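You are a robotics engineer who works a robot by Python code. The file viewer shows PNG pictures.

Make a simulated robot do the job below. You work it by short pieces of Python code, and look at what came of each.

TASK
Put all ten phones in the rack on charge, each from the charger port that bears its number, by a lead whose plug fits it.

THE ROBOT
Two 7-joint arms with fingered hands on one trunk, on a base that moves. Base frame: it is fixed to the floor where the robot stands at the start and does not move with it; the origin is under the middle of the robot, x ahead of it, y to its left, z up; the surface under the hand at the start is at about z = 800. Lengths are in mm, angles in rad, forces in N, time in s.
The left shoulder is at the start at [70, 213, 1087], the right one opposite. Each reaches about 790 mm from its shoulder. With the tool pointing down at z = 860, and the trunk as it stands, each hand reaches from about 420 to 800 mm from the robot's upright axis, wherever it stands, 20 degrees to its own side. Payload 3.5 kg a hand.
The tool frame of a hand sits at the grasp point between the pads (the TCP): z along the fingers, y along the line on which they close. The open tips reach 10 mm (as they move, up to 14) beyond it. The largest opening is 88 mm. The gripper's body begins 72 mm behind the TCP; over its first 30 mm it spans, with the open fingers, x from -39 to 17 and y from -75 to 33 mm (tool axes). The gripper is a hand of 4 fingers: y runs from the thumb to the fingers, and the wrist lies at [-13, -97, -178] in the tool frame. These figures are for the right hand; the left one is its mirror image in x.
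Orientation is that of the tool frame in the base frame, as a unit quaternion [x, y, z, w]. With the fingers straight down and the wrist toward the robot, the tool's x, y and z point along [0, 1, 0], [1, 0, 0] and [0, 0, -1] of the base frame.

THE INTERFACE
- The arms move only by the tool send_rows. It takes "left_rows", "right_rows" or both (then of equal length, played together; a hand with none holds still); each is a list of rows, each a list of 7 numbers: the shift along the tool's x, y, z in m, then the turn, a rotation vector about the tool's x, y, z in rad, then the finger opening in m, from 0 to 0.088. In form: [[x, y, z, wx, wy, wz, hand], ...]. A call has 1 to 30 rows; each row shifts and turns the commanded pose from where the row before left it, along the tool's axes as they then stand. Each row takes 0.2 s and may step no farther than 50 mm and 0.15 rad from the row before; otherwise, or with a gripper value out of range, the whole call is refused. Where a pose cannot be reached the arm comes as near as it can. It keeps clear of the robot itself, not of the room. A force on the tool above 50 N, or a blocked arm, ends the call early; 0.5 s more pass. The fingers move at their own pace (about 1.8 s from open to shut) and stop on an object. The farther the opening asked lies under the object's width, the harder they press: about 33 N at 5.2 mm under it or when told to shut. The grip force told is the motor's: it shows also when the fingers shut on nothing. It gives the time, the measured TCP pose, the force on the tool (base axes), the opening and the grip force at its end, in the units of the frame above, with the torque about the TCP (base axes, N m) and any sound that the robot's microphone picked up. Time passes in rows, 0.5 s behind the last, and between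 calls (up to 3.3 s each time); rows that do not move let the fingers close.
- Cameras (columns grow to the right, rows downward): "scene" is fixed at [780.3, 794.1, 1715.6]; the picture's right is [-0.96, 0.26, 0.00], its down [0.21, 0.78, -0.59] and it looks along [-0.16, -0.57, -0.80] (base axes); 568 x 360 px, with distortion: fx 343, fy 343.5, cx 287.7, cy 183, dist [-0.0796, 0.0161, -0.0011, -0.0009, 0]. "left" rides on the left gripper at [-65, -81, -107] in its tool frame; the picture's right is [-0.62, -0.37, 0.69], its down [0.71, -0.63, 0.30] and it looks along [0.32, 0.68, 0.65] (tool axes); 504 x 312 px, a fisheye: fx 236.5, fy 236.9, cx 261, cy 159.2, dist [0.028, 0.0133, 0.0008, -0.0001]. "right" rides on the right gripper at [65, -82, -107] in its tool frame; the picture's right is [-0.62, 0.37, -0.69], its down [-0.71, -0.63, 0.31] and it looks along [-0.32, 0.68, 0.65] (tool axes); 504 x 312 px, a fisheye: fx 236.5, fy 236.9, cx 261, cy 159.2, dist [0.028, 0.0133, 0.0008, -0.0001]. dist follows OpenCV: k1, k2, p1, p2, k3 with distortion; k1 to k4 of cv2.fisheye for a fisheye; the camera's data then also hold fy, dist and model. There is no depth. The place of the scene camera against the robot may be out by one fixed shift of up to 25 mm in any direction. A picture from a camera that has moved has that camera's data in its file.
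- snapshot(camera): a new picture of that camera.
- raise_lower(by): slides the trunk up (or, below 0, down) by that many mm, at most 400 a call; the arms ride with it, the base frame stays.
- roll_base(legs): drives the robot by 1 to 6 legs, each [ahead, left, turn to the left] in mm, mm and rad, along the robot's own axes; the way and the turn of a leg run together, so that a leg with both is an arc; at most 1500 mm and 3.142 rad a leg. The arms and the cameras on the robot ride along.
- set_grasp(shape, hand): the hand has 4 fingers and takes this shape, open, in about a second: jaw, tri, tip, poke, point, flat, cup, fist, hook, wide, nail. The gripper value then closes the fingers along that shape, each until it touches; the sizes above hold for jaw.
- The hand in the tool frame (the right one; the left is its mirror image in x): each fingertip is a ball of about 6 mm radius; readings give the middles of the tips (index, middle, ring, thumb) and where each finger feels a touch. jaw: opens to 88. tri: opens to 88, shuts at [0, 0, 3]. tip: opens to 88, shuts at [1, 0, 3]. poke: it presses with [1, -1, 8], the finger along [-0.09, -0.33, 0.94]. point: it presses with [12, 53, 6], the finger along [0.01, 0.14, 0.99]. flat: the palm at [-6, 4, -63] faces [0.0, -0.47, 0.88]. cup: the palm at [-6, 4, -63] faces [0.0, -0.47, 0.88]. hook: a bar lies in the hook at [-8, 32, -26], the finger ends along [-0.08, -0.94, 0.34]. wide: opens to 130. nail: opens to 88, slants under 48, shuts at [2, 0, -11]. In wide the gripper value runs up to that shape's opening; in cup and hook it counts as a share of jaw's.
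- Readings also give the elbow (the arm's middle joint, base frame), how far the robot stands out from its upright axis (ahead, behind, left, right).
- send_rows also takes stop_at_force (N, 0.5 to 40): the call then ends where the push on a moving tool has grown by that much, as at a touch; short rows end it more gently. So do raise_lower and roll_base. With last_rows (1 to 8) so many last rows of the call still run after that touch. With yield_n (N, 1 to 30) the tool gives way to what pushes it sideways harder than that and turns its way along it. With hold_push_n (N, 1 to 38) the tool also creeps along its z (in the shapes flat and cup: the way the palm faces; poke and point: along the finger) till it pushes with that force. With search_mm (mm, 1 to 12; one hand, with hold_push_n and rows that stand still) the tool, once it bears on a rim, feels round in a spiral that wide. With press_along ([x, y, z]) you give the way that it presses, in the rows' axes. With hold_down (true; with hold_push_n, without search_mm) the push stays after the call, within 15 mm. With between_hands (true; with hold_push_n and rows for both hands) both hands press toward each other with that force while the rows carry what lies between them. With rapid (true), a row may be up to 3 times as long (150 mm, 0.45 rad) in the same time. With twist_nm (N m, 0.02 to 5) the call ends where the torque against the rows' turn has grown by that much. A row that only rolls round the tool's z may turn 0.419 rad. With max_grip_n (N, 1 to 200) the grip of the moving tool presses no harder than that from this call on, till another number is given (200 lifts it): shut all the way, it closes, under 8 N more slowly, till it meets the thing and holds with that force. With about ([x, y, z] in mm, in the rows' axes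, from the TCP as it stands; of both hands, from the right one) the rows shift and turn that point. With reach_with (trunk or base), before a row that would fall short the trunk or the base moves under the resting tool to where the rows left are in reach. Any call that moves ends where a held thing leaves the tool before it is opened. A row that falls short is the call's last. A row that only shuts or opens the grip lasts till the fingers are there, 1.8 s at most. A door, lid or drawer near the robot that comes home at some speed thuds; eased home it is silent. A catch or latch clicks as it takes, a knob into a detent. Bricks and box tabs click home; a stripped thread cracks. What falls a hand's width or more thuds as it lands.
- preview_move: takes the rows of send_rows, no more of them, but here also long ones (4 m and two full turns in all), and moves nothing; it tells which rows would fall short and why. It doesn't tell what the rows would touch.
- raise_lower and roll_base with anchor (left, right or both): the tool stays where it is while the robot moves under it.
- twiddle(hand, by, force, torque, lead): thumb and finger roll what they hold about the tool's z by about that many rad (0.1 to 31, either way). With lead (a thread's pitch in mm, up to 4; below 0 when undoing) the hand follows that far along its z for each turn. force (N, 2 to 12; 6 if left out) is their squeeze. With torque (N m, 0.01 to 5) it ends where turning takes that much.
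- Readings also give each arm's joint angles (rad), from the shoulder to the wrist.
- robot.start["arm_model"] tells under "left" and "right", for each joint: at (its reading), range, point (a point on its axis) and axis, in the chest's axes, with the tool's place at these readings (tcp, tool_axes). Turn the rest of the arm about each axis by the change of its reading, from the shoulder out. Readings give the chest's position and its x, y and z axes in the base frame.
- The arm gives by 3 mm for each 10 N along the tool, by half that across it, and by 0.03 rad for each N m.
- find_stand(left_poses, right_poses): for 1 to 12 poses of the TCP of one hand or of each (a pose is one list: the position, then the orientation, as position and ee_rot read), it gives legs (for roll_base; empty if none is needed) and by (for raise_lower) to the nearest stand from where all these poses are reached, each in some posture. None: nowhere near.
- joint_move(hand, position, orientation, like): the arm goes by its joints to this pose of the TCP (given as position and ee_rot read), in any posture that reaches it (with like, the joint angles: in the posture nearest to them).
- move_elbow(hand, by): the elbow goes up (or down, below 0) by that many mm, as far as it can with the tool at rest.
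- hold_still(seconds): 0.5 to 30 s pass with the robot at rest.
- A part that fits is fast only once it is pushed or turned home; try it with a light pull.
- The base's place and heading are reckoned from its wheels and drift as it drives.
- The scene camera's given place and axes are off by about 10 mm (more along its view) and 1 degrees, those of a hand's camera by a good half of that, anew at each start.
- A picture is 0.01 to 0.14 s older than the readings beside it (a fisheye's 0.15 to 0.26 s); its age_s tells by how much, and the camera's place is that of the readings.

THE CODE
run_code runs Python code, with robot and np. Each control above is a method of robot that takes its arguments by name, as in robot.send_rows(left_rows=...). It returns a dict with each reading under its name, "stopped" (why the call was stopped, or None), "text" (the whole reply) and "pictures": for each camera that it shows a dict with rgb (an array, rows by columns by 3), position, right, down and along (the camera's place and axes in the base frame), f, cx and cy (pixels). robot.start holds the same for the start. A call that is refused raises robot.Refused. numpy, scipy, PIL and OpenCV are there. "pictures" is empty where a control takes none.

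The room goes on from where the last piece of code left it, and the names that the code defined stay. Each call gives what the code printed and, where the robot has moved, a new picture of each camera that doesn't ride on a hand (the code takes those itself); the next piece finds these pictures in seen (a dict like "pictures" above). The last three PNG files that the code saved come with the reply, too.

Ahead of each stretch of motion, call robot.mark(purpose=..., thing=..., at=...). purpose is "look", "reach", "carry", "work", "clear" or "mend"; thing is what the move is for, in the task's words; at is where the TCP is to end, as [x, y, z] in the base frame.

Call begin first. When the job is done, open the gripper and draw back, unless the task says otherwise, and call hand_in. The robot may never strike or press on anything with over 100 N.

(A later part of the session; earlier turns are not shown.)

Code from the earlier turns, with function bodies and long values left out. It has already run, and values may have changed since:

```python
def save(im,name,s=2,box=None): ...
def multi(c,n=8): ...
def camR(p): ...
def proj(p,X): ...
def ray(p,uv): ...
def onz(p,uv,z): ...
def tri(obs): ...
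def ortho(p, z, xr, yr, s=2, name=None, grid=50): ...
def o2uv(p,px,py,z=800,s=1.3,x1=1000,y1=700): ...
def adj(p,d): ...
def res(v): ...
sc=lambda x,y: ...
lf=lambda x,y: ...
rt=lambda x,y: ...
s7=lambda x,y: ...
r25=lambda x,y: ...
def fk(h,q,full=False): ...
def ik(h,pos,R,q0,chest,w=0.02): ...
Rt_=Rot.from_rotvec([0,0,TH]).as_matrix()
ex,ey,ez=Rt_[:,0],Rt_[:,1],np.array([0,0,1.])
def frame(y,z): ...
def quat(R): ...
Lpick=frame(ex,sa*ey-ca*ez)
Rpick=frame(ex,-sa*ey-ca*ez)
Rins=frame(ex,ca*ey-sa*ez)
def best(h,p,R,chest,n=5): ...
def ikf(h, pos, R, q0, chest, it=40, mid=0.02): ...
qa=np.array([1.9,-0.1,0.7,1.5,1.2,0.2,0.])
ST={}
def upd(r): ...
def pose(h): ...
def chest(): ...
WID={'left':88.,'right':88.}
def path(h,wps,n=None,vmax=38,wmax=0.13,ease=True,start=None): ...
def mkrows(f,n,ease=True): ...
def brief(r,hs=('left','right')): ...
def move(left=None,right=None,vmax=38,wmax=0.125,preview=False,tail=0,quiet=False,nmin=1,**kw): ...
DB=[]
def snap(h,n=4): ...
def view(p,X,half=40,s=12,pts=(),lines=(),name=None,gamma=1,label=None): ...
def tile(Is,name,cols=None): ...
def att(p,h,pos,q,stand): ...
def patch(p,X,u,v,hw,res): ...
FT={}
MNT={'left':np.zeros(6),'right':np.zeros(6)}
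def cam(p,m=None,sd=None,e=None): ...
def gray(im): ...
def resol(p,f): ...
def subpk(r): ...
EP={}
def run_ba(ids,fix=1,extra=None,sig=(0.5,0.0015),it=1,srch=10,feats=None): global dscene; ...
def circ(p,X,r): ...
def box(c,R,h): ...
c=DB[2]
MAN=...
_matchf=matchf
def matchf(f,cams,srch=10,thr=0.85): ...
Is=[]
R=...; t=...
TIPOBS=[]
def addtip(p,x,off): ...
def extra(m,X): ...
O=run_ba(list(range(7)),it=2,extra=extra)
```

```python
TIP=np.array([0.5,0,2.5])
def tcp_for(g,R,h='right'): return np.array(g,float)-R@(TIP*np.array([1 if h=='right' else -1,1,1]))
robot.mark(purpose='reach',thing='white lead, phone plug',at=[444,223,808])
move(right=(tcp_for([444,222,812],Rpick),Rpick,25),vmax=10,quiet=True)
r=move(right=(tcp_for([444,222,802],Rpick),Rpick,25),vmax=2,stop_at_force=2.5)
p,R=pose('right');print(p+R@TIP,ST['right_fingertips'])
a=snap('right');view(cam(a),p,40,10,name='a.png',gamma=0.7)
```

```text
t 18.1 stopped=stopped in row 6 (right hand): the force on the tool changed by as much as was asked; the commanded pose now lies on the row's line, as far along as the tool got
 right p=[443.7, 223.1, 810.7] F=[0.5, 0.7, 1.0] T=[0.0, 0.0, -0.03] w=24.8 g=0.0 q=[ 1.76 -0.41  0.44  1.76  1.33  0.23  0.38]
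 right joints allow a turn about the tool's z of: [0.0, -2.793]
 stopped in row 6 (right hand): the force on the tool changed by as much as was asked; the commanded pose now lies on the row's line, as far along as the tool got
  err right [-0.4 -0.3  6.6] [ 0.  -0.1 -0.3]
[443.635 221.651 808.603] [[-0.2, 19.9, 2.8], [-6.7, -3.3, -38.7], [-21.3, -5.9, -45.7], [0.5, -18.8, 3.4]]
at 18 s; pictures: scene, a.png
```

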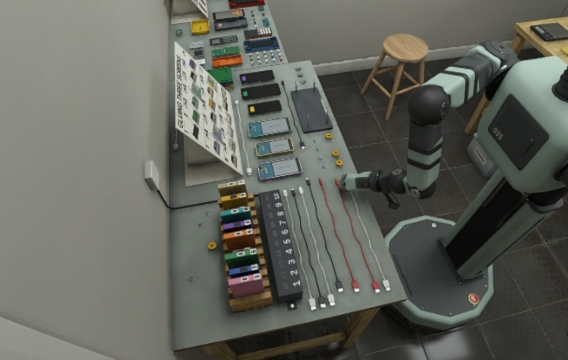

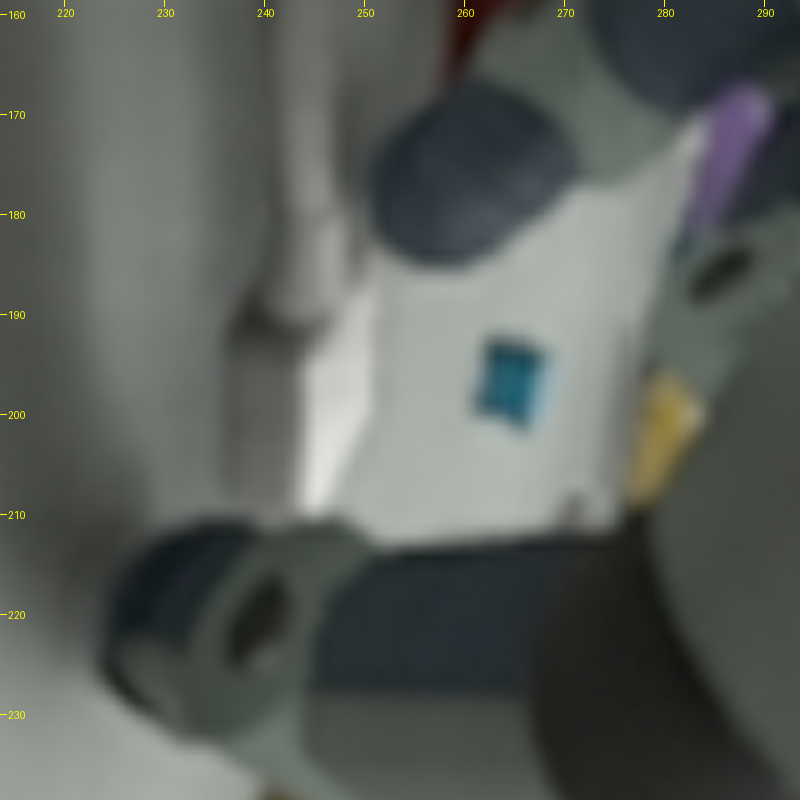

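```python
def still(h,w,n=1,**kw):
    r=upd(robot.send_rows(**{h+'_rows':[[0,0,0,0,0,0,w/1000]]*n},**kw));WID[h]=w;return r
def dn(h): return [float(x) for x in pose(h)[1].T@np.array([0,0,-1.])]
r=still('right',25,4,hold_push_n=3,press_along=dn('right'));brief(r,['right'])
r=still('right',0,1,hold_push_n=3,press_along=dn('right'),max_grip_n=15);brief(r,['right']);print(ST['right_fingertips'])
a=snap('right');p,R=pose('right');view(cam(a),p,40,10,name='a.png',gamma=0.7)
```

```text
t 19.4 stopped=None
 right p=[445.4, 224.8, 808.2] F=[0.1, 0.1, 2.4] T=[-0.03, -0.02, 0.01] w=26.2 g=0.0 q=[ 1.76 -0.41  0.44  1.75  1.33  0.23  0.38]
 right_touch: [[2.3, 19.7, 9.9], -, -, [3.6, -21.3, 9.3]]
 right joints allow a turn about the tool's z of: [0.0, -2.793]
t 20.1 stopped=None
 right p=[445.9, 224.9, 808.7] F=[1.8, 0.0, 4.4] T=[0.0, -0.03, 0.02] w=12.0 g=0.2 q=[ 1.76 -0.41  0.44  1.75  1.33  0.23  0.38]
 right_touch: [[2.2, 16.4, 11.2], -, -, [2.1, -16.4, 10.6]]
 right joints allow a turn about the tool's z of: [0.0, -2.793]
[[0.6, 13.3, 4.1], [-6.7, -3.3, -38.7], [-21.3, -5.9, -45.7], [-1.0, -15.2, 3.1]]
at 20 s; pictures: scene, a.png
```

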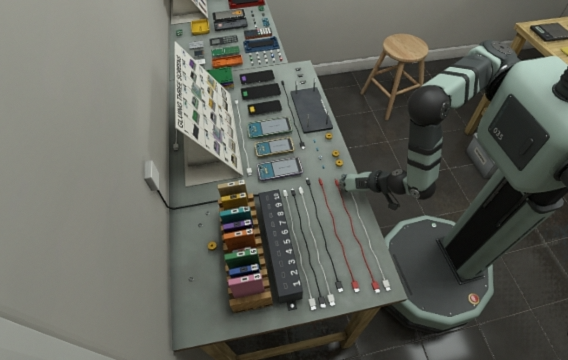

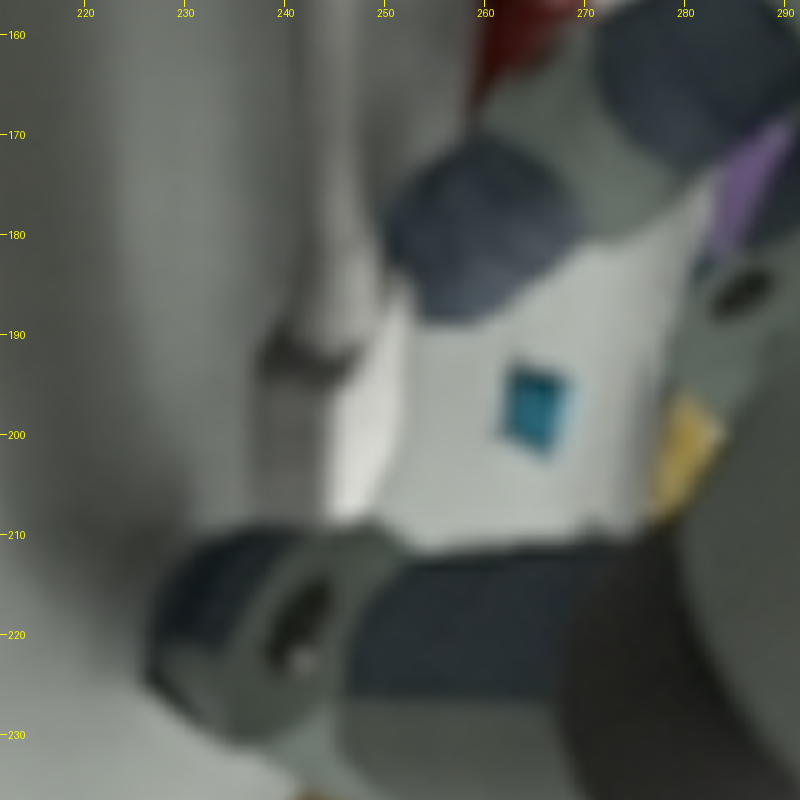

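```python
r=still('right',0,5,max_grip_n=15);brief(r,['right']);print(ST['right_fingertips'])
a=snap('right');p,R=pose('right');view(cam(a),p,40,10,name='a.png',gamma=0.7)
```

```text
t 21.4 stopped=None
 right p=[444.8, 222.7, 809.7] F=[2.3, -0.2, 4.5] T=[-0.04, -0.08, 0.05] w=1.4 g=15.0 q=[ 1.76 -0.41  0.44  1.75  1.33  0.24  0.38]
 right_touch: [[1.3, 8.4, 6.4], -, -, [0.1, -5.3, 2.5]]
 right joints allow a turn about the tool's z of: [0.0, -2.793]
[[-0.1, 8.5, 4.9], [-7.7, -3.5, -46.9], [-21.0, -6.4, -52.1], [0.7, -9.3, 3.2]]
at 21 s; pictures: scene, a.png
```

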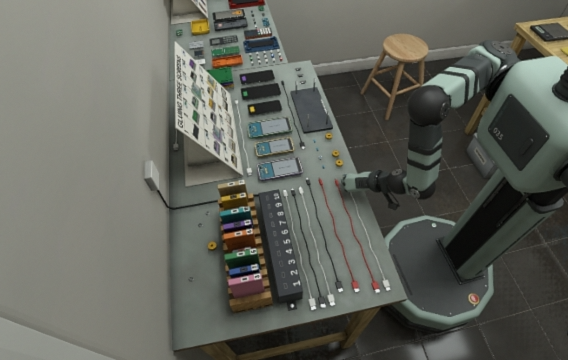

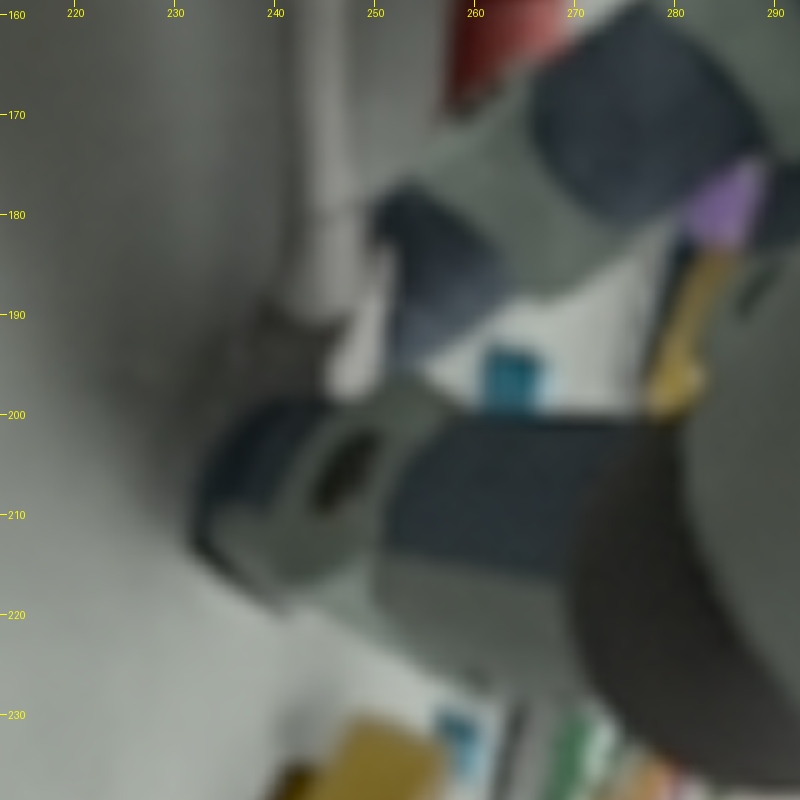

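```python
robot.mark(purpose='carry',thing='white lead, phone plug',at=[445,235,835])
p,R=pose('right')
move(right=(p+[0,8,25],R,0),vmax=8,tail=1);print(ST['right_fingertips'])
a=snap('right');p,R=pose('right');view(cam(a),p,40,10,name='a.png',gamma=0.7)
save(multi('scene',4),'b.png',8,(320,140,440,230))
```

```text
t 23.0 stopped=None
 right p=[444.1, 230.8, 832.8] F=[-1.7, 0.2, -0.7] T=[0.0, 0.0, 0.01] w=2.6 g=7.2 q=[ 1.84 -0.41  0.49  1.81  1.34  0.19  0.37]
 right_touch: [[-0.5, 6.0, 3.5], -, -, [-0.7, -6.3, 2.8]]
 right joints allow a turn about the tool's z of: [0.0, -2.618]
  err right [-0.7  0.1 -1.9] [ 0.   0.4 -0.2]
[[1.1, 8.8, 3.5], [-7.4, -2.2, -49.0], [-21.2, -4.1, -55.2], [0.2, -10.6, 2.5]]
at 23 s; pictures: scene, a.png, b.png
```

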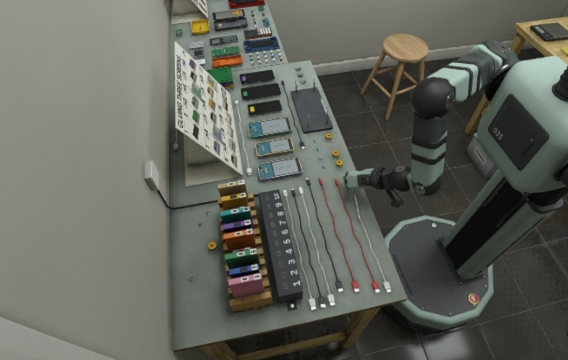

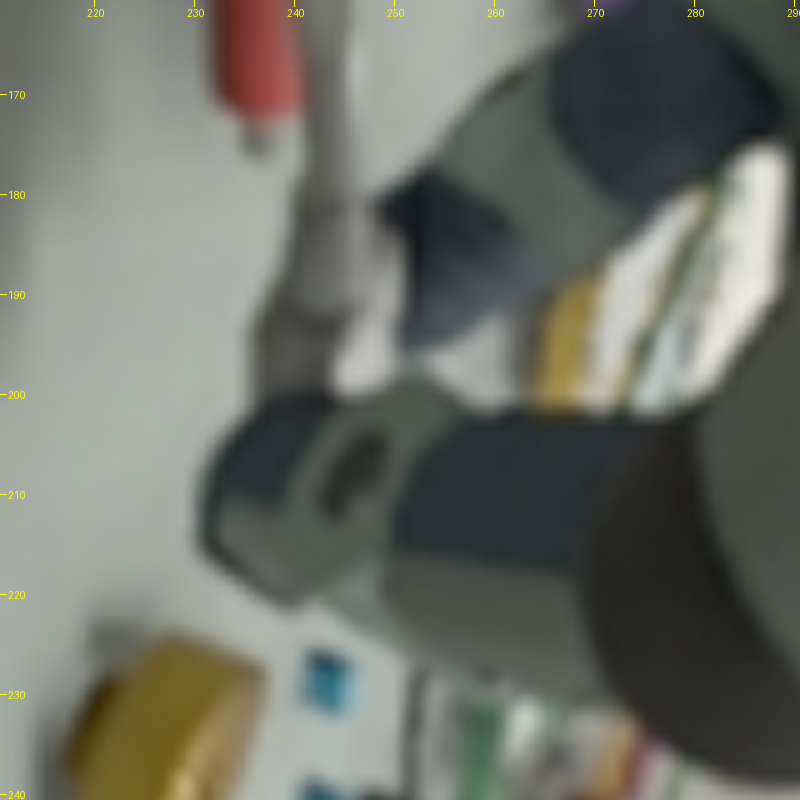

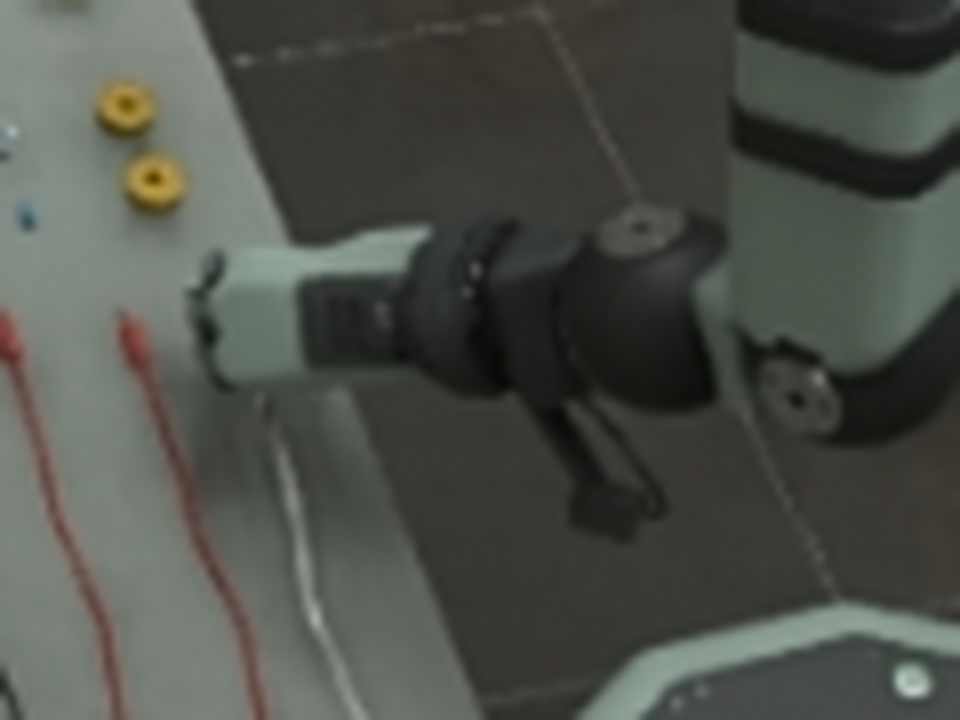

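```python
robot.mark(purpose='carry',thing='white lead, phone plug',at=[470,290,865])
Rv=frame(ex,-ez)
move(right=[([455,255,850],Rv,0),([470,290,865],Rins,0)],tail=1);print(ST['right_fingertips'])
a=snap('right');p,R=pose('right');view(cam(a),p,40,10,name='a.png',gamma=0.7);save(a,'b.png',2.5)
Lh=frame(ex,np.sin(.4)*ey-np.cos(.4)*ez)
q,e,m=ikf('left',[480,590,960],Lh,qa,chest());print(q,e,m)
robot.mark(purpose='reach',thing='white lead, USB plug',at=[462,556,835])
try:
    r=upd(robot.joint_move(hand='left',position=[480,590,960],orientation=quat(Lh),like=q.tolist()));brief(r)
except robot.Refused as e: print('refused',e)
b=snap('left');save(b,'c.png',2.5)
```

```text
t 27.0 stopped=stopped in row 15 (right hand): the held thing left the tool; the commanded pose is now the measured one
 right p=[470.9, 289.9, 865.1] F=[0.2, 0.1, -0.5] T=[0.03, 0.01, -0.01] w=0.1 g=10.4 q=[ 1.84  0.82  0.46  2.06 -0.32  0.38 -0.53]
 right joints allow a turn about the tool's z of: [4.014, -3.142]
 stopped in row 15 (right hand): the held thing left the tool; the commanded pose is now the measured one
  err right [ 0.9 -0.1  0.1] [0.4 0.3 0.3]
[[2.3, 1.9, 3.2], [-7.4, -2.2, -49.0], [-21.2, -4.1, -55.2], [0.8, -5.4, 2.3]]
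[ 2.294  0.243  0.728  2.132  1.106  0.323 -0.029] 3.469311768564496e-13 0.3601967125702883
t 27.7 stopped=stopped (right hand): the held thing left the tool; the commanded pose is now the measured one
 left p=[376.2, 815.5, 1284.4] F=[-0.1, -0.1, 0.7] T=[-0.02, 0.02, 0.0] w=87.9 g=0.0 q=[ 2.96 -0.07 -1.24  1.61 -1.26 -0.73  0.04]
 right p=[470.9, 289.9, 865.1] F=[0.7, -0.5, 0.3] T=[0.0, 0.04, -0.04] w=0.0 g=13.5 q=[ 1.84  0.82  0.46  2.06 -0.32  0.38 -0.53]
 stopped (right hand): the held thing left the tool; the commanded pose is now the measured one
at 28 s; pictures: scene, a.png, b.png, c.png
```

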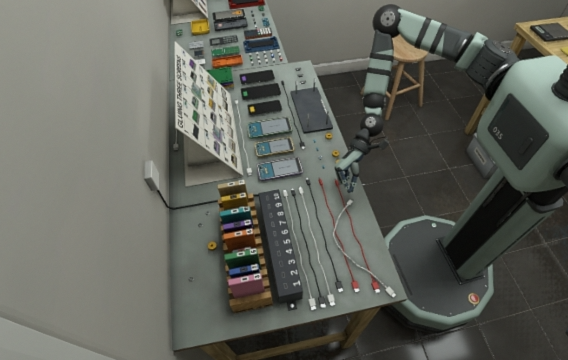

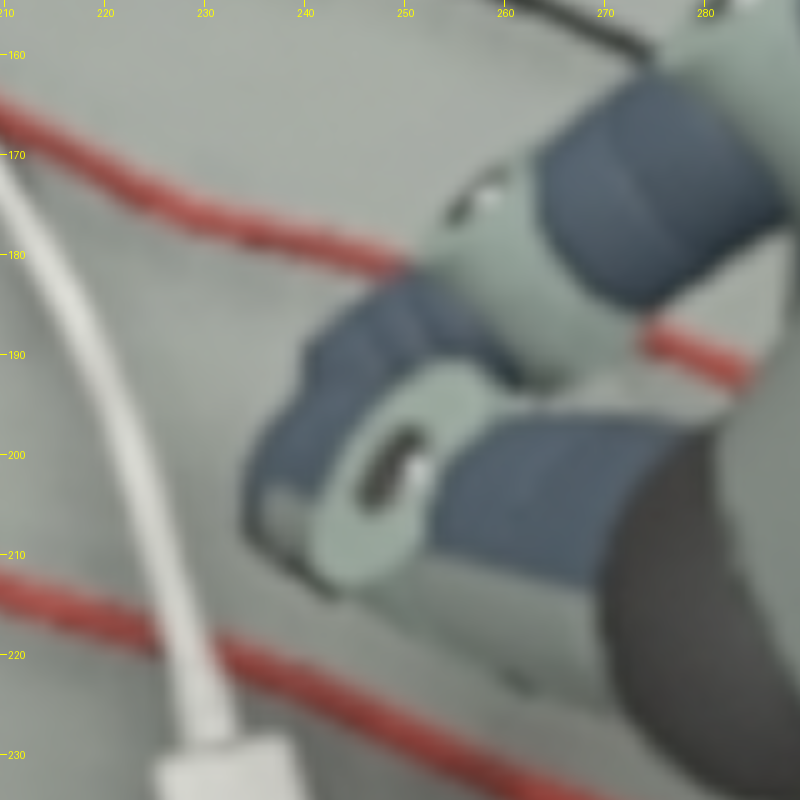

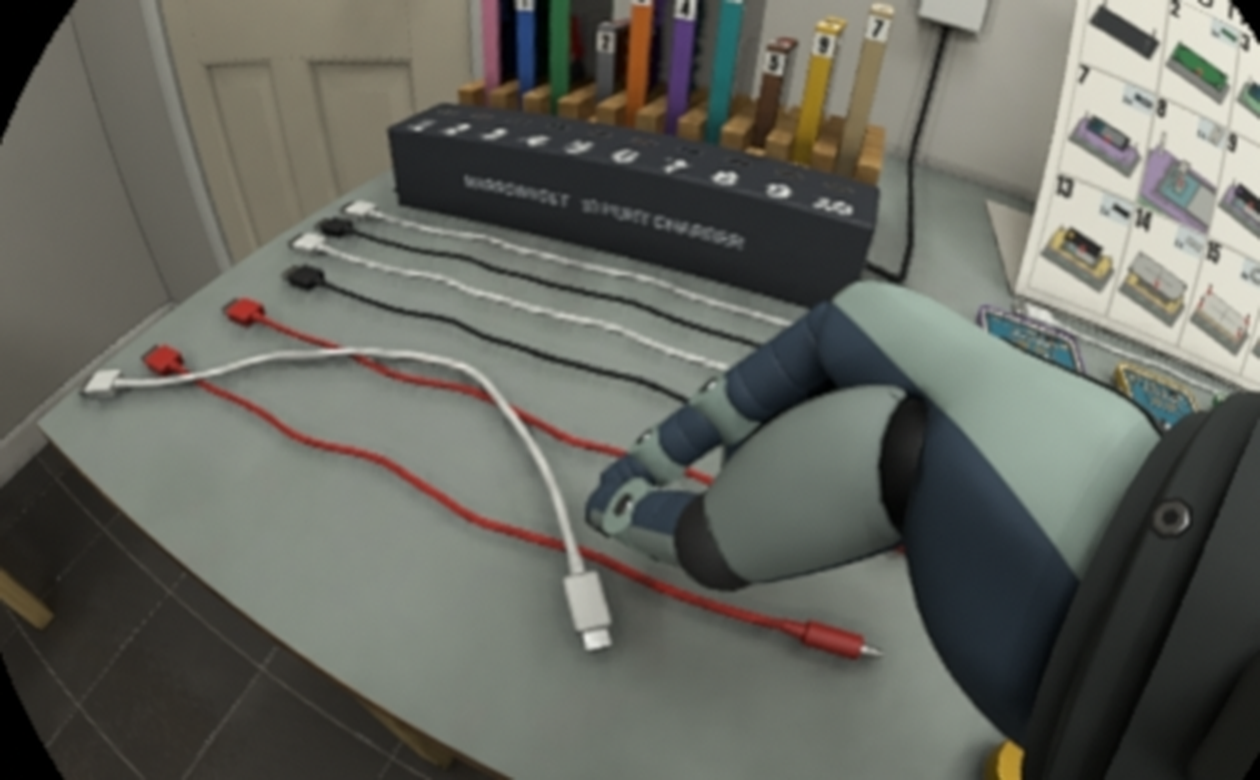

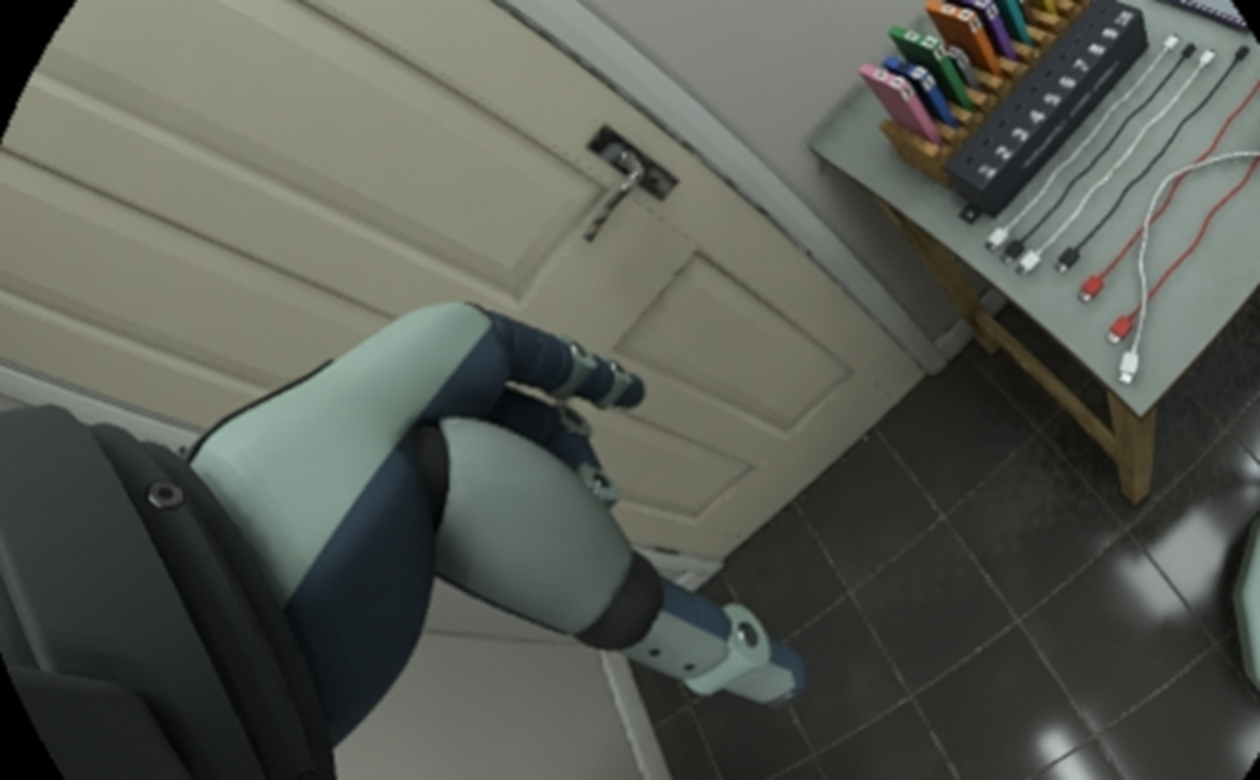

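```python
for p in DB: p.setdefault('stand',1)
STAND=1
_snap=snap
def snap(h,n=4):
    p=_snap(h,n);p['stand']=STAND;return p
ortho(cam(a),806,(400,700),(250,620),2.4,'a.png')
robot.mark(purpose='mend',thing='white lead, USB plug',at=[470,590,960])
try:
    r=upd(robot.joint_move(hand='left',position=[470,590,960],orientation=quat(Lh),like=q.tolist()));brief(r)
except robot.Refused as e: print('refused',e)
b=snap('left');save(b,'b.png',2.5)
ortho(cam(b),808,(400,600),(480,640),4,'c.png',grid=20)
```

```text
t 31.3 stopped=None
 left p=[471.6, 589.1, 959.2] F=[0.0, 0.4, 0.7] T=[0.01, 0.0, 0.01] w=87.9 g=0.0 q=[2.33 0.22 0.71 2.19 1.1  0.32 0.03]
 right p=[470.4, 288.7, 864.5] F=[-0.6, -0.2, -0.3] T=[0.0, 0.02, -0.02] w=0.0 g=15.1 q=[ 1.85  0.82  0.46  2.07 -0.32  0.39 -0.53]
at 31 s; pictures: scene, a.png, b.png, c.png
```

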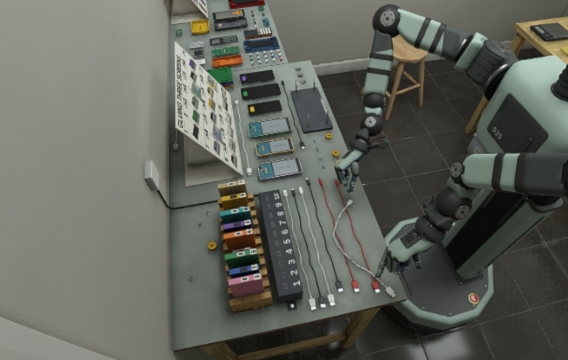

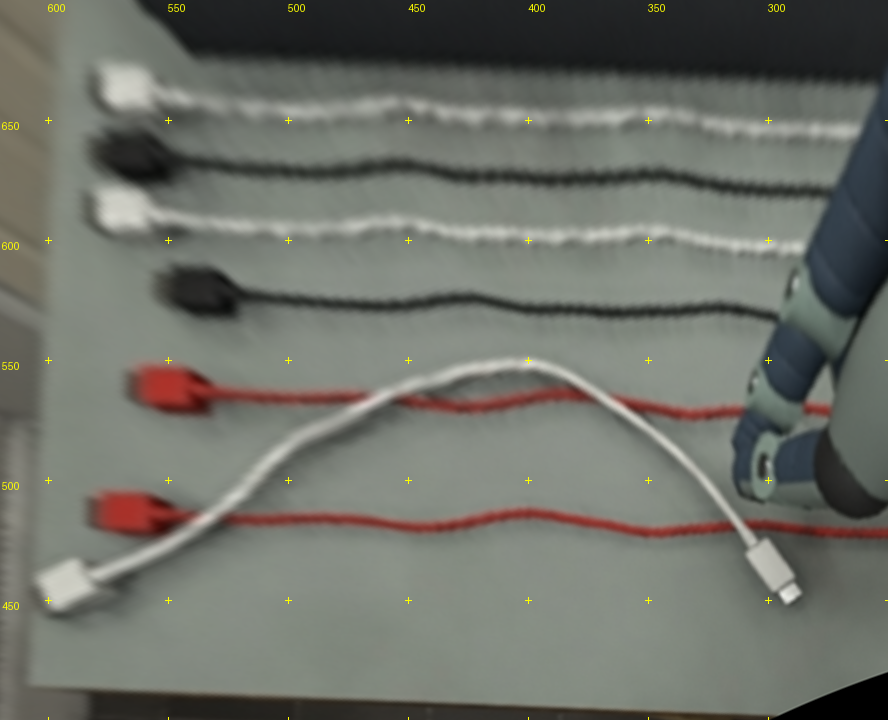

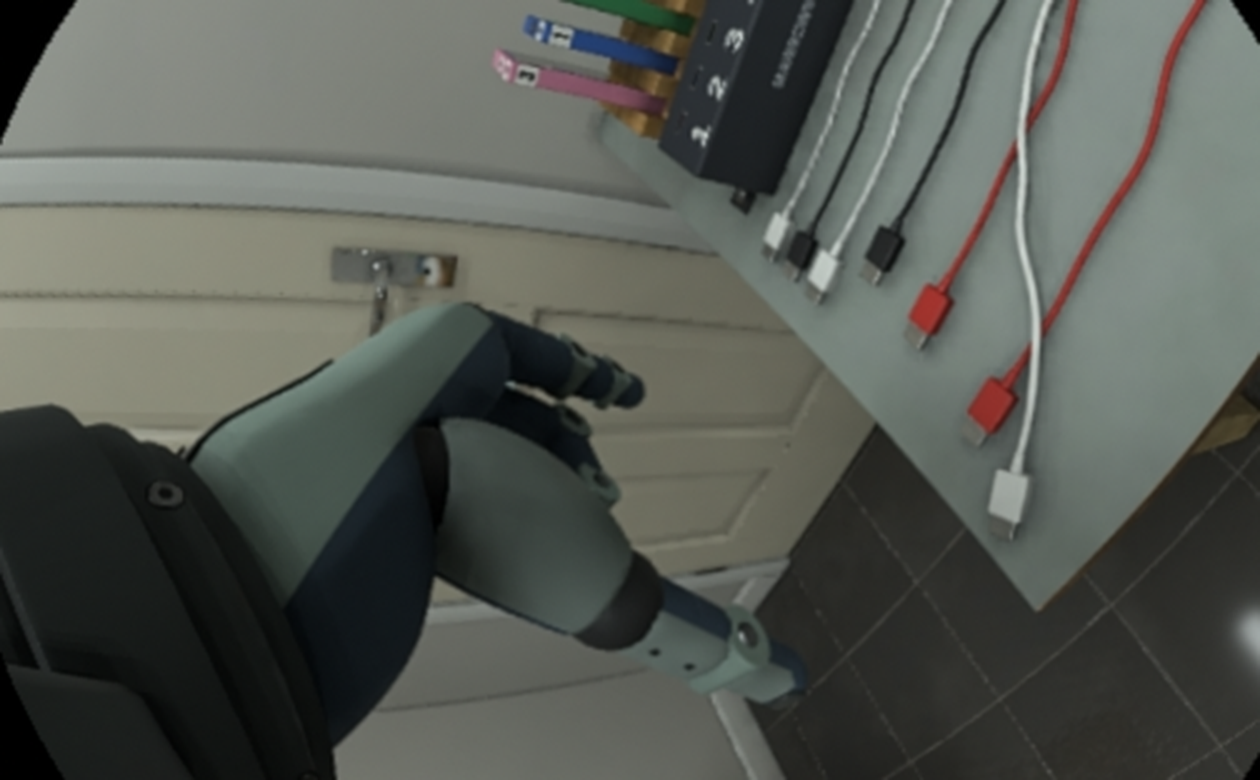

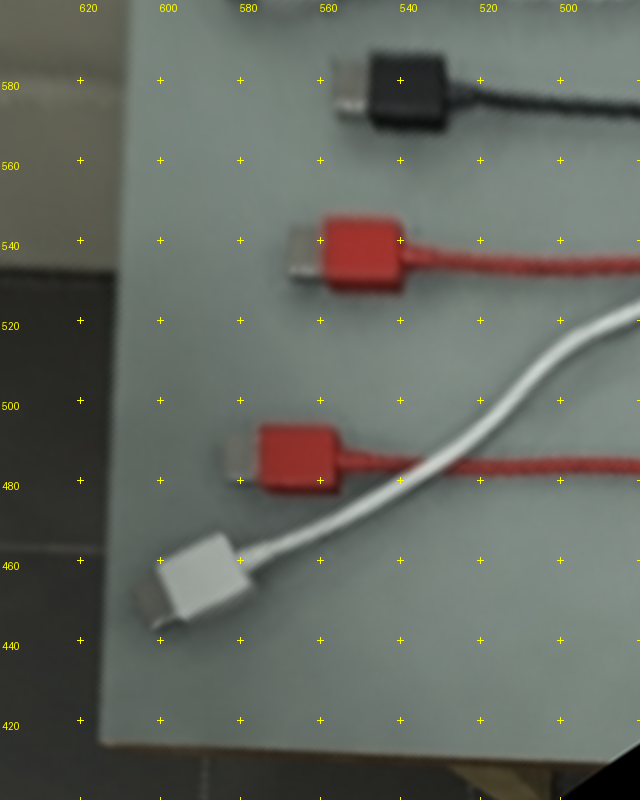

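```python
for k in ['A7','s7','A6','s6']: FT.pop(k,None)
ids=[0,1,2,3,4,5,6,a['id'],b['id']]
O=run_ba(ids,it=2,extra=extra)
ortho(cam(b,e=EP[b['id']]),808,(430,480),(565,620),10,'a.png',grid=10)
def pickframe(axis,al=al):
    axis=np.array(axis,float);axis[2]=0;axis/=np.linalg.norm(axis)
    y=np.cross(axis,ez)
    if y[0]<0: y=-y
    return frame(y,np.sin(al)*axis-np.cos(al)*ez)
Rp=pickframe([-0.43,0.9,0])
move(left=(tcp_for([456,590,806],Rp,'left'),Rp,28),preview=True)
```

```text
cost 50.48783304708957 n 344 {0: 19, 1: 5, 2: 5, 3: 24, 4: 25, 5: 15, 6: 21, 11: 13, 13: 6, 's': 29}
MNT {'left': array([-4.215, -1.536, -5.202,  0.001,  0.002, -0.004]), 'right': array([-0.118,  4.233, -2.465,  0.003,  0.012, -0.007])} 
sd [0.914 1.002 1.068 0.003 0.002 0.002 0.583 0.574 0.741 0.002 0.002 0.002]
scene [ 0.599 11.512 -5.212  0.016 -0.013  0.02 ] {0: array([-2.442, -2.023,  0.   ]), 1: array([0., 0., 0.])}
0 [ 0.09  0.13 -0.5 ] [0.2 0.6 0.1]
1 [-0.34  0.02 -0.15] [-0.3  0.8  1.3]
2 [ 0.25 -0.16  0.21] [ 0.2 -0.7 -1.4]
3 [ 0.   -0.03 -0.26] [ 0.4  0.9 -0.1]
4 [-0.01  0.03 -0.02] [0.8 0.2 0.1]
5 [-0.04  0.02  0.1 ] [-0.7 -0.2 -0.1]
6 [0.14 0.1  0.24] [-1.2 -1.   0.2]
11 [-0.15  0.05  0.16] [ 0.5  0.1 -0.1]
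13 [ 0.06 -0.15  0.22] [ 0.  -0.8 -0.1]
7 every row is in reach
left fingertips at the last pose, as now bent (base frame): [[499.0, 612.0, 807.0], [462.0, 567.0, 841.0], [458.0, 570.0, 856.0], [410.0, 568.0, 808.0]]
at 31 s; pictures: scene, a.png
```

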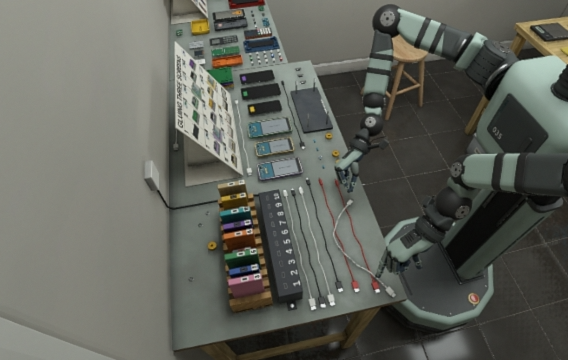

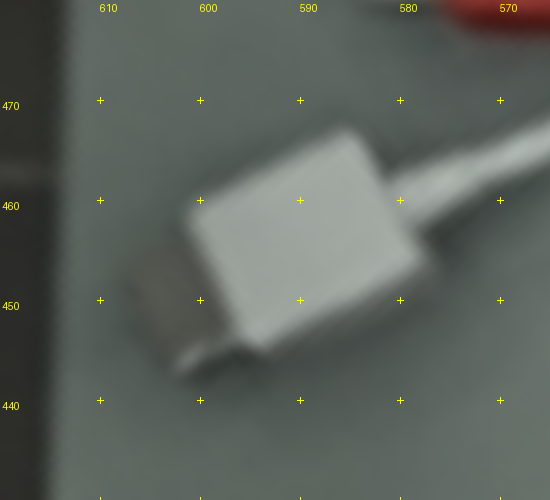

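```python
be=np.radians(25);Rg=frame(ex,np.sin(be)*ey-np.cos(be)*ez)
Rp=pickframe([-0.46,0.888,0]);G=np.array([456.6,589.4,806.])
robot.mark(purpose='reach',thing='white lead, USB plug',at=G.tolist())
WID['right']=0
move(left=(tcp_for(G+[0,0,22],Rp,'left'),Rp,29),right=([480,260,940],Rg,34),tail=2,vmax=30)
c=snap('left');print(ST['left_fingertips'])
q=cam(c);t,R=c['tcp']
view(q,G,36,11,lines=[box(G-[0,0,2],np.array([Rp[:,1],[-0.46,0.888,0],ez]).T,[8,9.5,4])]+[circ(q,t+R@x,6) for x in c['tips'][[0,3]]],name='a.png',gamma=0.7)
```

```text
t 34.4 stopped=None
 left p=[455.3, 588.9, 830.9] F=[-0.3, -0.6, 1.1] T=[-0.01, 0.01, -0.02] w=27.8 g=0.1 q=[ 1.76 -0.39  0.43  1.45  1.37 -0.17  0.3 ]
 right p=[480.8, 262.1, 941.2] F=[-1.1, 0.7, -0.2] T=[-0.01, 0.01, 0.01] w=32.1 g=0.0 q=[ 2.32  0.67  0.44  2.21  0.23  0.4  -0.19]
 left joints allow a turn about the tool's z of: [3.142, 0.0]
 right joints allow a turn about the tool's z of: [4.014, -3.84]
  err left [-2.   0.8  0.8] [-0.2 -0.  -0. ]
  err right [0.8 2.1 1.2] [ 0.1 -0.  -0.1]
[[0.6, 19.9, 4.1], [7.2, -3.3, -38.7], [20.9, -6.2, -46.0], [0.0, -22.1, 2.0]]
at 34 s; pictures: scene, a.png
```

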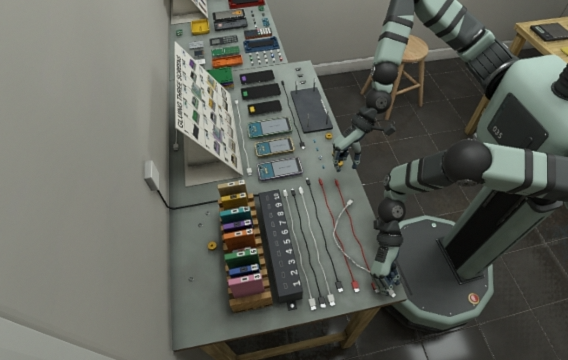

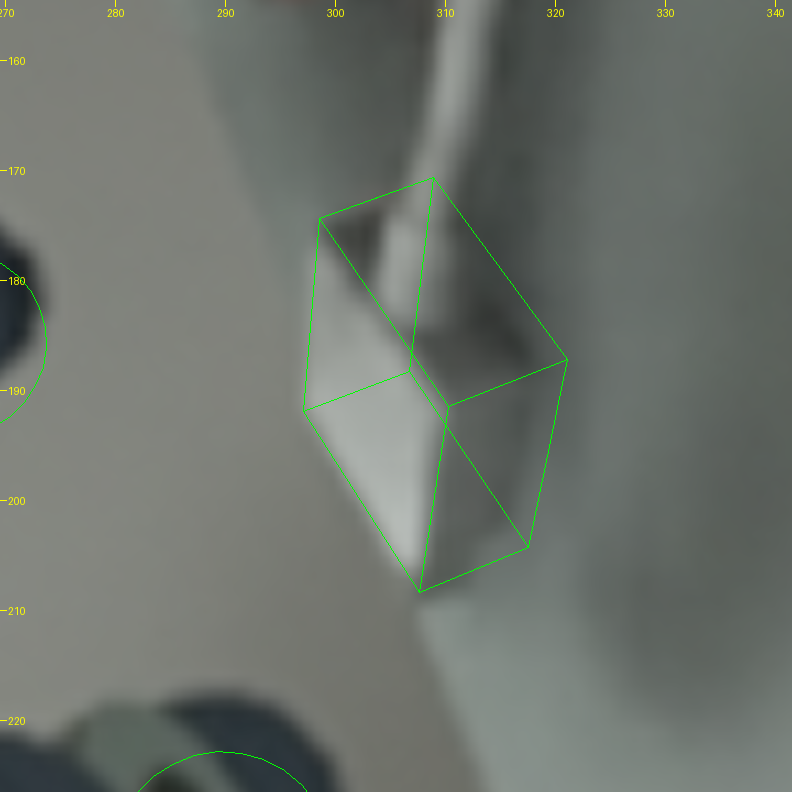

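```python
def info(h):
    p,R=pose(h);t=np.array(ST[h+'_fingertips'])[[0,3]]
    print('  tips',t.tolist(),'mid',(p+R@t.mean(0)).round(1),'touch',ST.get(h+'_touch'))
move(left=(tcp_for(G+[0,0,3],Rp,'left'),Rp,28),vmax=9,quiet=True)
r=still('left',28,5,hold_push_n=5,press_along=dn('left'));brief(r,['left']);info('left')
c1=snap('left')
r=still('left',0,6,hold_push_n=4,press_along=dn('left'),max_grip_n=20);brief(r,['left']);info('left')
c2=snap('left')
Rb=np.array([Rp[:,1],[-0.46,0.888,0],ez]).T
tile([view(cam(c),G,32,11,lines=[box(G-[0,0,2],Rb,[8,9.5,4])],gamma=0.6) for c in (c1,c2)],'a.png')
```

```text
t 36.9 stopped=None
 left p=[458.7, 587.8, 808.7] F=[0.2, -0.9, 3.9] T=[0.01, 0.06, 0.0] w=30.5 g=9.0 q=[ 1.67 -0.41  0.38  1.36  1.36 -0.16  0.29]
 left_touch: [[-2.1, 21.2, 9.7], -, -, [-2.8, -23.4, 9.8]]
 left joints allow a turn about the tool's z of: [2.967, 0.0]
  tips [[-0.2, 19.8, 3.5], [1.2, -21.4, 2.1]] mid [456.9 589.5 807.1] touch [[-2.1, 21.2, 9.7], None, None, [-2.8, -23.4, 9.8]]
t 38.6 stopped=None
 left p=[457.8, 588.3, 808.4] F=[-0.6, 1.0, 6.5] T=[0.1, -0.01, 0.01] w=18.3 g=19.0 q=[ 1.67 -0.41  0.37  1.35  1.36 -0.17  0.28]
 left_touch: [[-1.3, 10.1, 4.2], -, -, [-0.2, -8.1, 1.4]]
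 left joints allow a turn about the tool's z of: [2.967, 0.0]
  tips [[-0.6, 12.1, 1.8], [0.4, -11.1, 1.6]] mid [457.7 589.6 807.2] touch [[-1.3, 10.1, 4.2], None, None, [-0.2, -8.1, 1.4]]
at 39 s; pictures: scene, a.png
```

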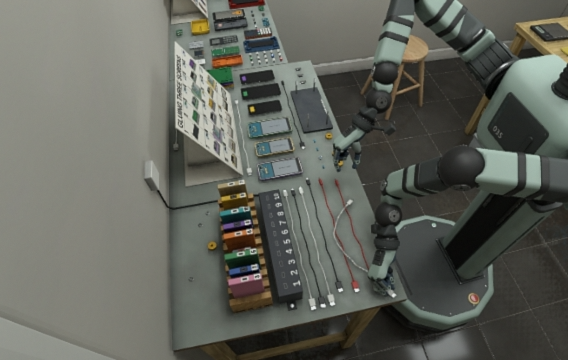

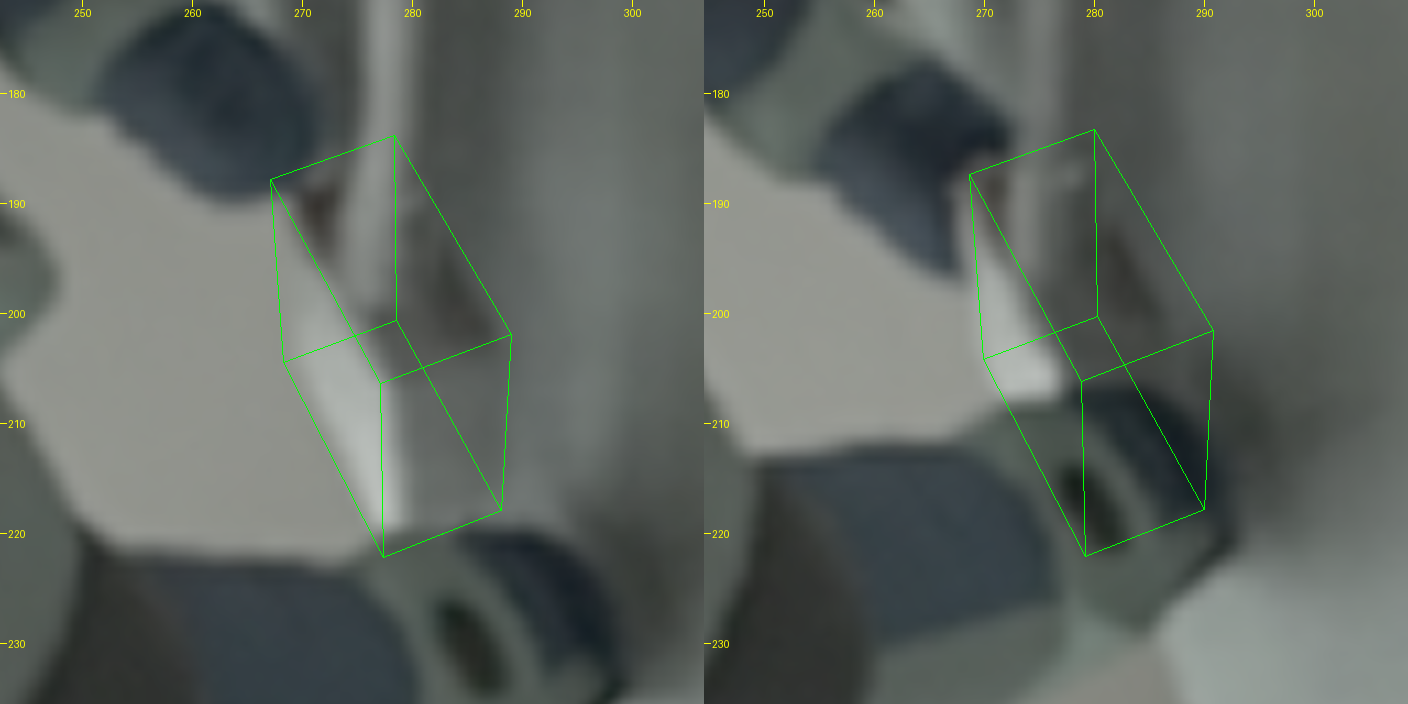

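```python
robot.mark(purpose='carry',thing='white lead',at=[510,550,1150])
p,R=pose('left')
move(left=(p+[0,-2,20],R,0),vmax=8,quiet=True);info('left')
c3=snap('left')
wp=[([470,560,930],R,0),([510,550,1150],Lpick,0)]
t=move(left=wp,preview=True)
if 'every row' in t:
    move(left=wp,vmax=28,tail=3);info('left')
c4=snap('left');d=snap('right')
tile([view(cam(c),(275,200),32,11,gamma=0.6) for c in (c3,c4)],'a.png')
save(d,'b.png',2.5)
```

```text
tips [[-0.7, 12.3, 3.0], [-0.6, -11.6, 2.5]] mid [457.5 588.7 823.2] touch [[-0.9, 9.5, 2.7], None, None, [-1.0, -7.4, 1.5]]
11 left hand would fall short: row 4 (row 4: the arm would meet the robot's body; short by 29.0 mm and 0.017 rad; another posture of the arm reaches the last pose; with reach_with the robot looks for a place from which the rows are in reach)
left fingertips at the last pose, as now bent (base frame): [[521.0, 551.0, 1148.0], [506.0, 519.0, 1190.0], [504.0, 526.0, 1204.0], [498.0, 551.0, 1148.0]]
at 40 s; pictures: scene, a.png, b.png
```

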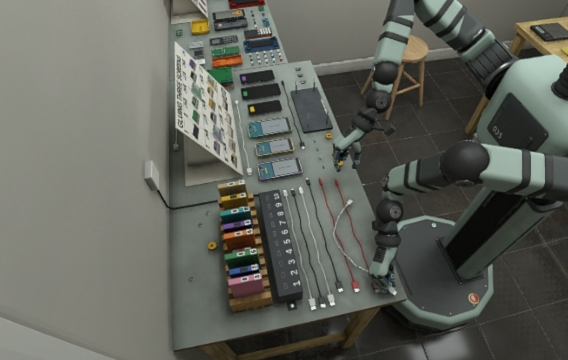

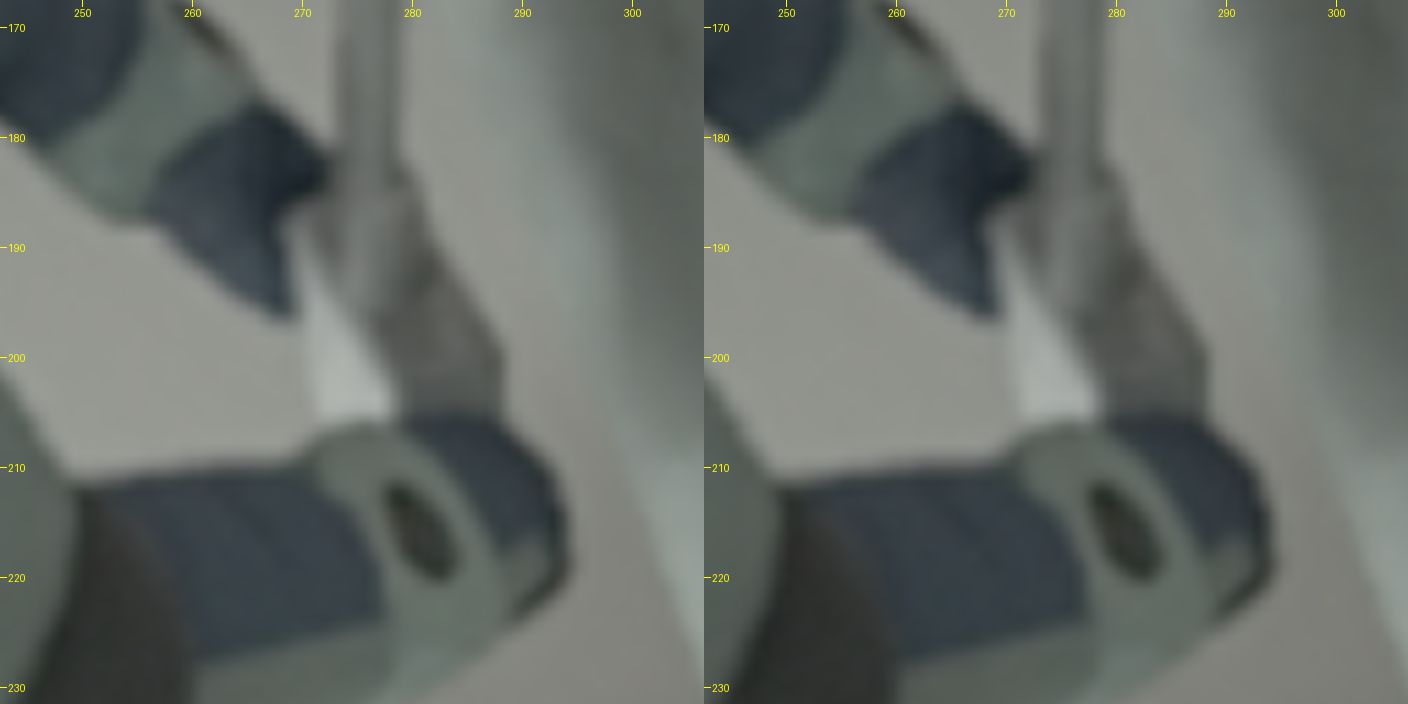

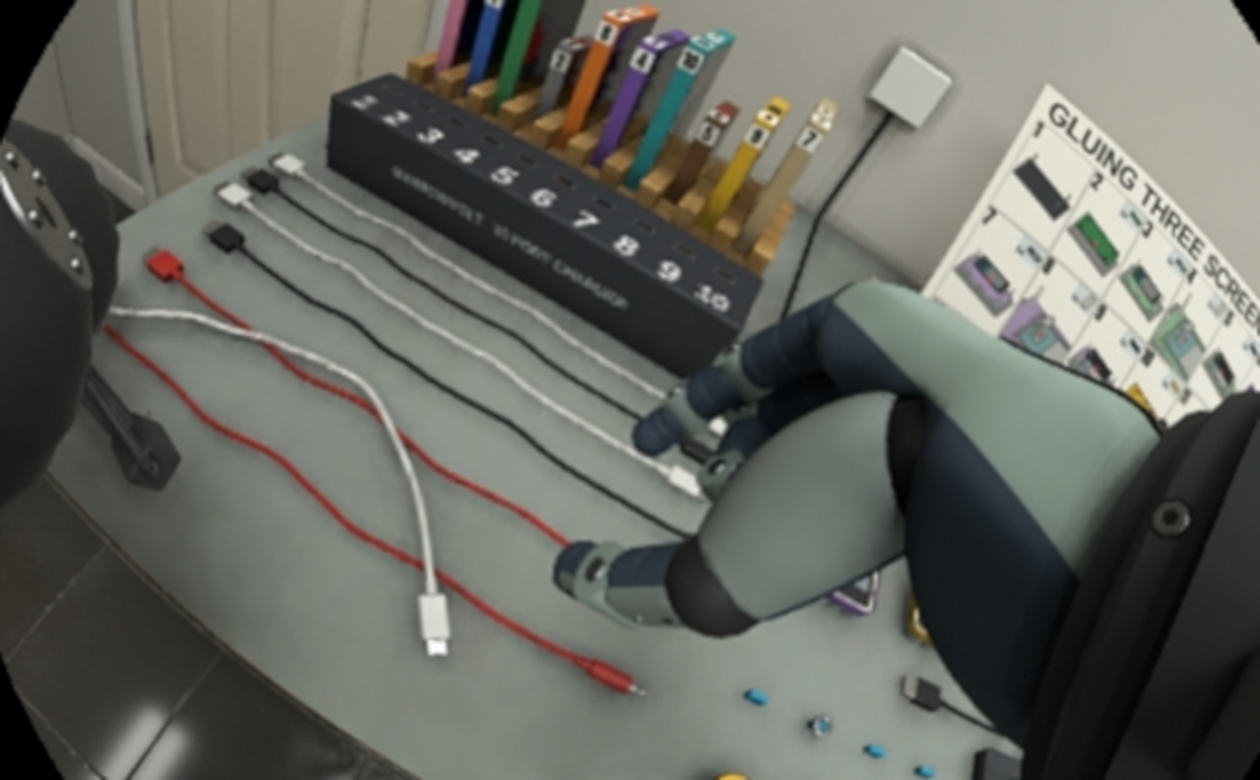

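```python
wp=[([480,585,910],Lpick,0),([530,570,1150],Lpick,0)]
t=move(left=wp,preview=True)
if 'every row' in t:
    move(left=wp,vmax=28,tail=3);info('left')
    c4=snap('left');d=snap('right')
    tile([view(cam(c),(275,200),32,11,gamma=0.6) for c in (c3,c4)],'a.png')
    save(d,'b.png',2.5)
```

```text
13 every row is in reach
left fingertips at the last pose, as now bent (base frame): [[541.0, 571.0, 1148.0], [525.0, 539.0, 1190.0], [524.0, 545.0, 1204.0], [518.0, 571.0, 1148.0]]
t 43.6 stopped=None
 left p=[530.4, 570.4, 1151.2] F=[0.1, 0.7, -0.2] T=[0.02, -0.02, 0.01] w=15.8 g=9.0 q=[ 2.65 -0.13  0.67  1.71  1.21 -0.22 -0.47]
 left_touch: [[-1.0, 9.1, 2.8], -, -, [0.1, -6.9, 1.7]]
 left joints allow a turn about the tool's z of: [1.92, -0.349]
  err left [0.4 0.4 1.2] [ 0.2 -0.   0.2]
  tips [[-0.7, 12.3, 3.0], [-0.2, -11.4, 2.3]] mid [ 530.9  572.  1149. ] touch [[-1.0, 9.1, 2.8], None, None, [0.1, -6.9, 1.7]]
at 48 s; pictures: scene, a.png, b.png
```

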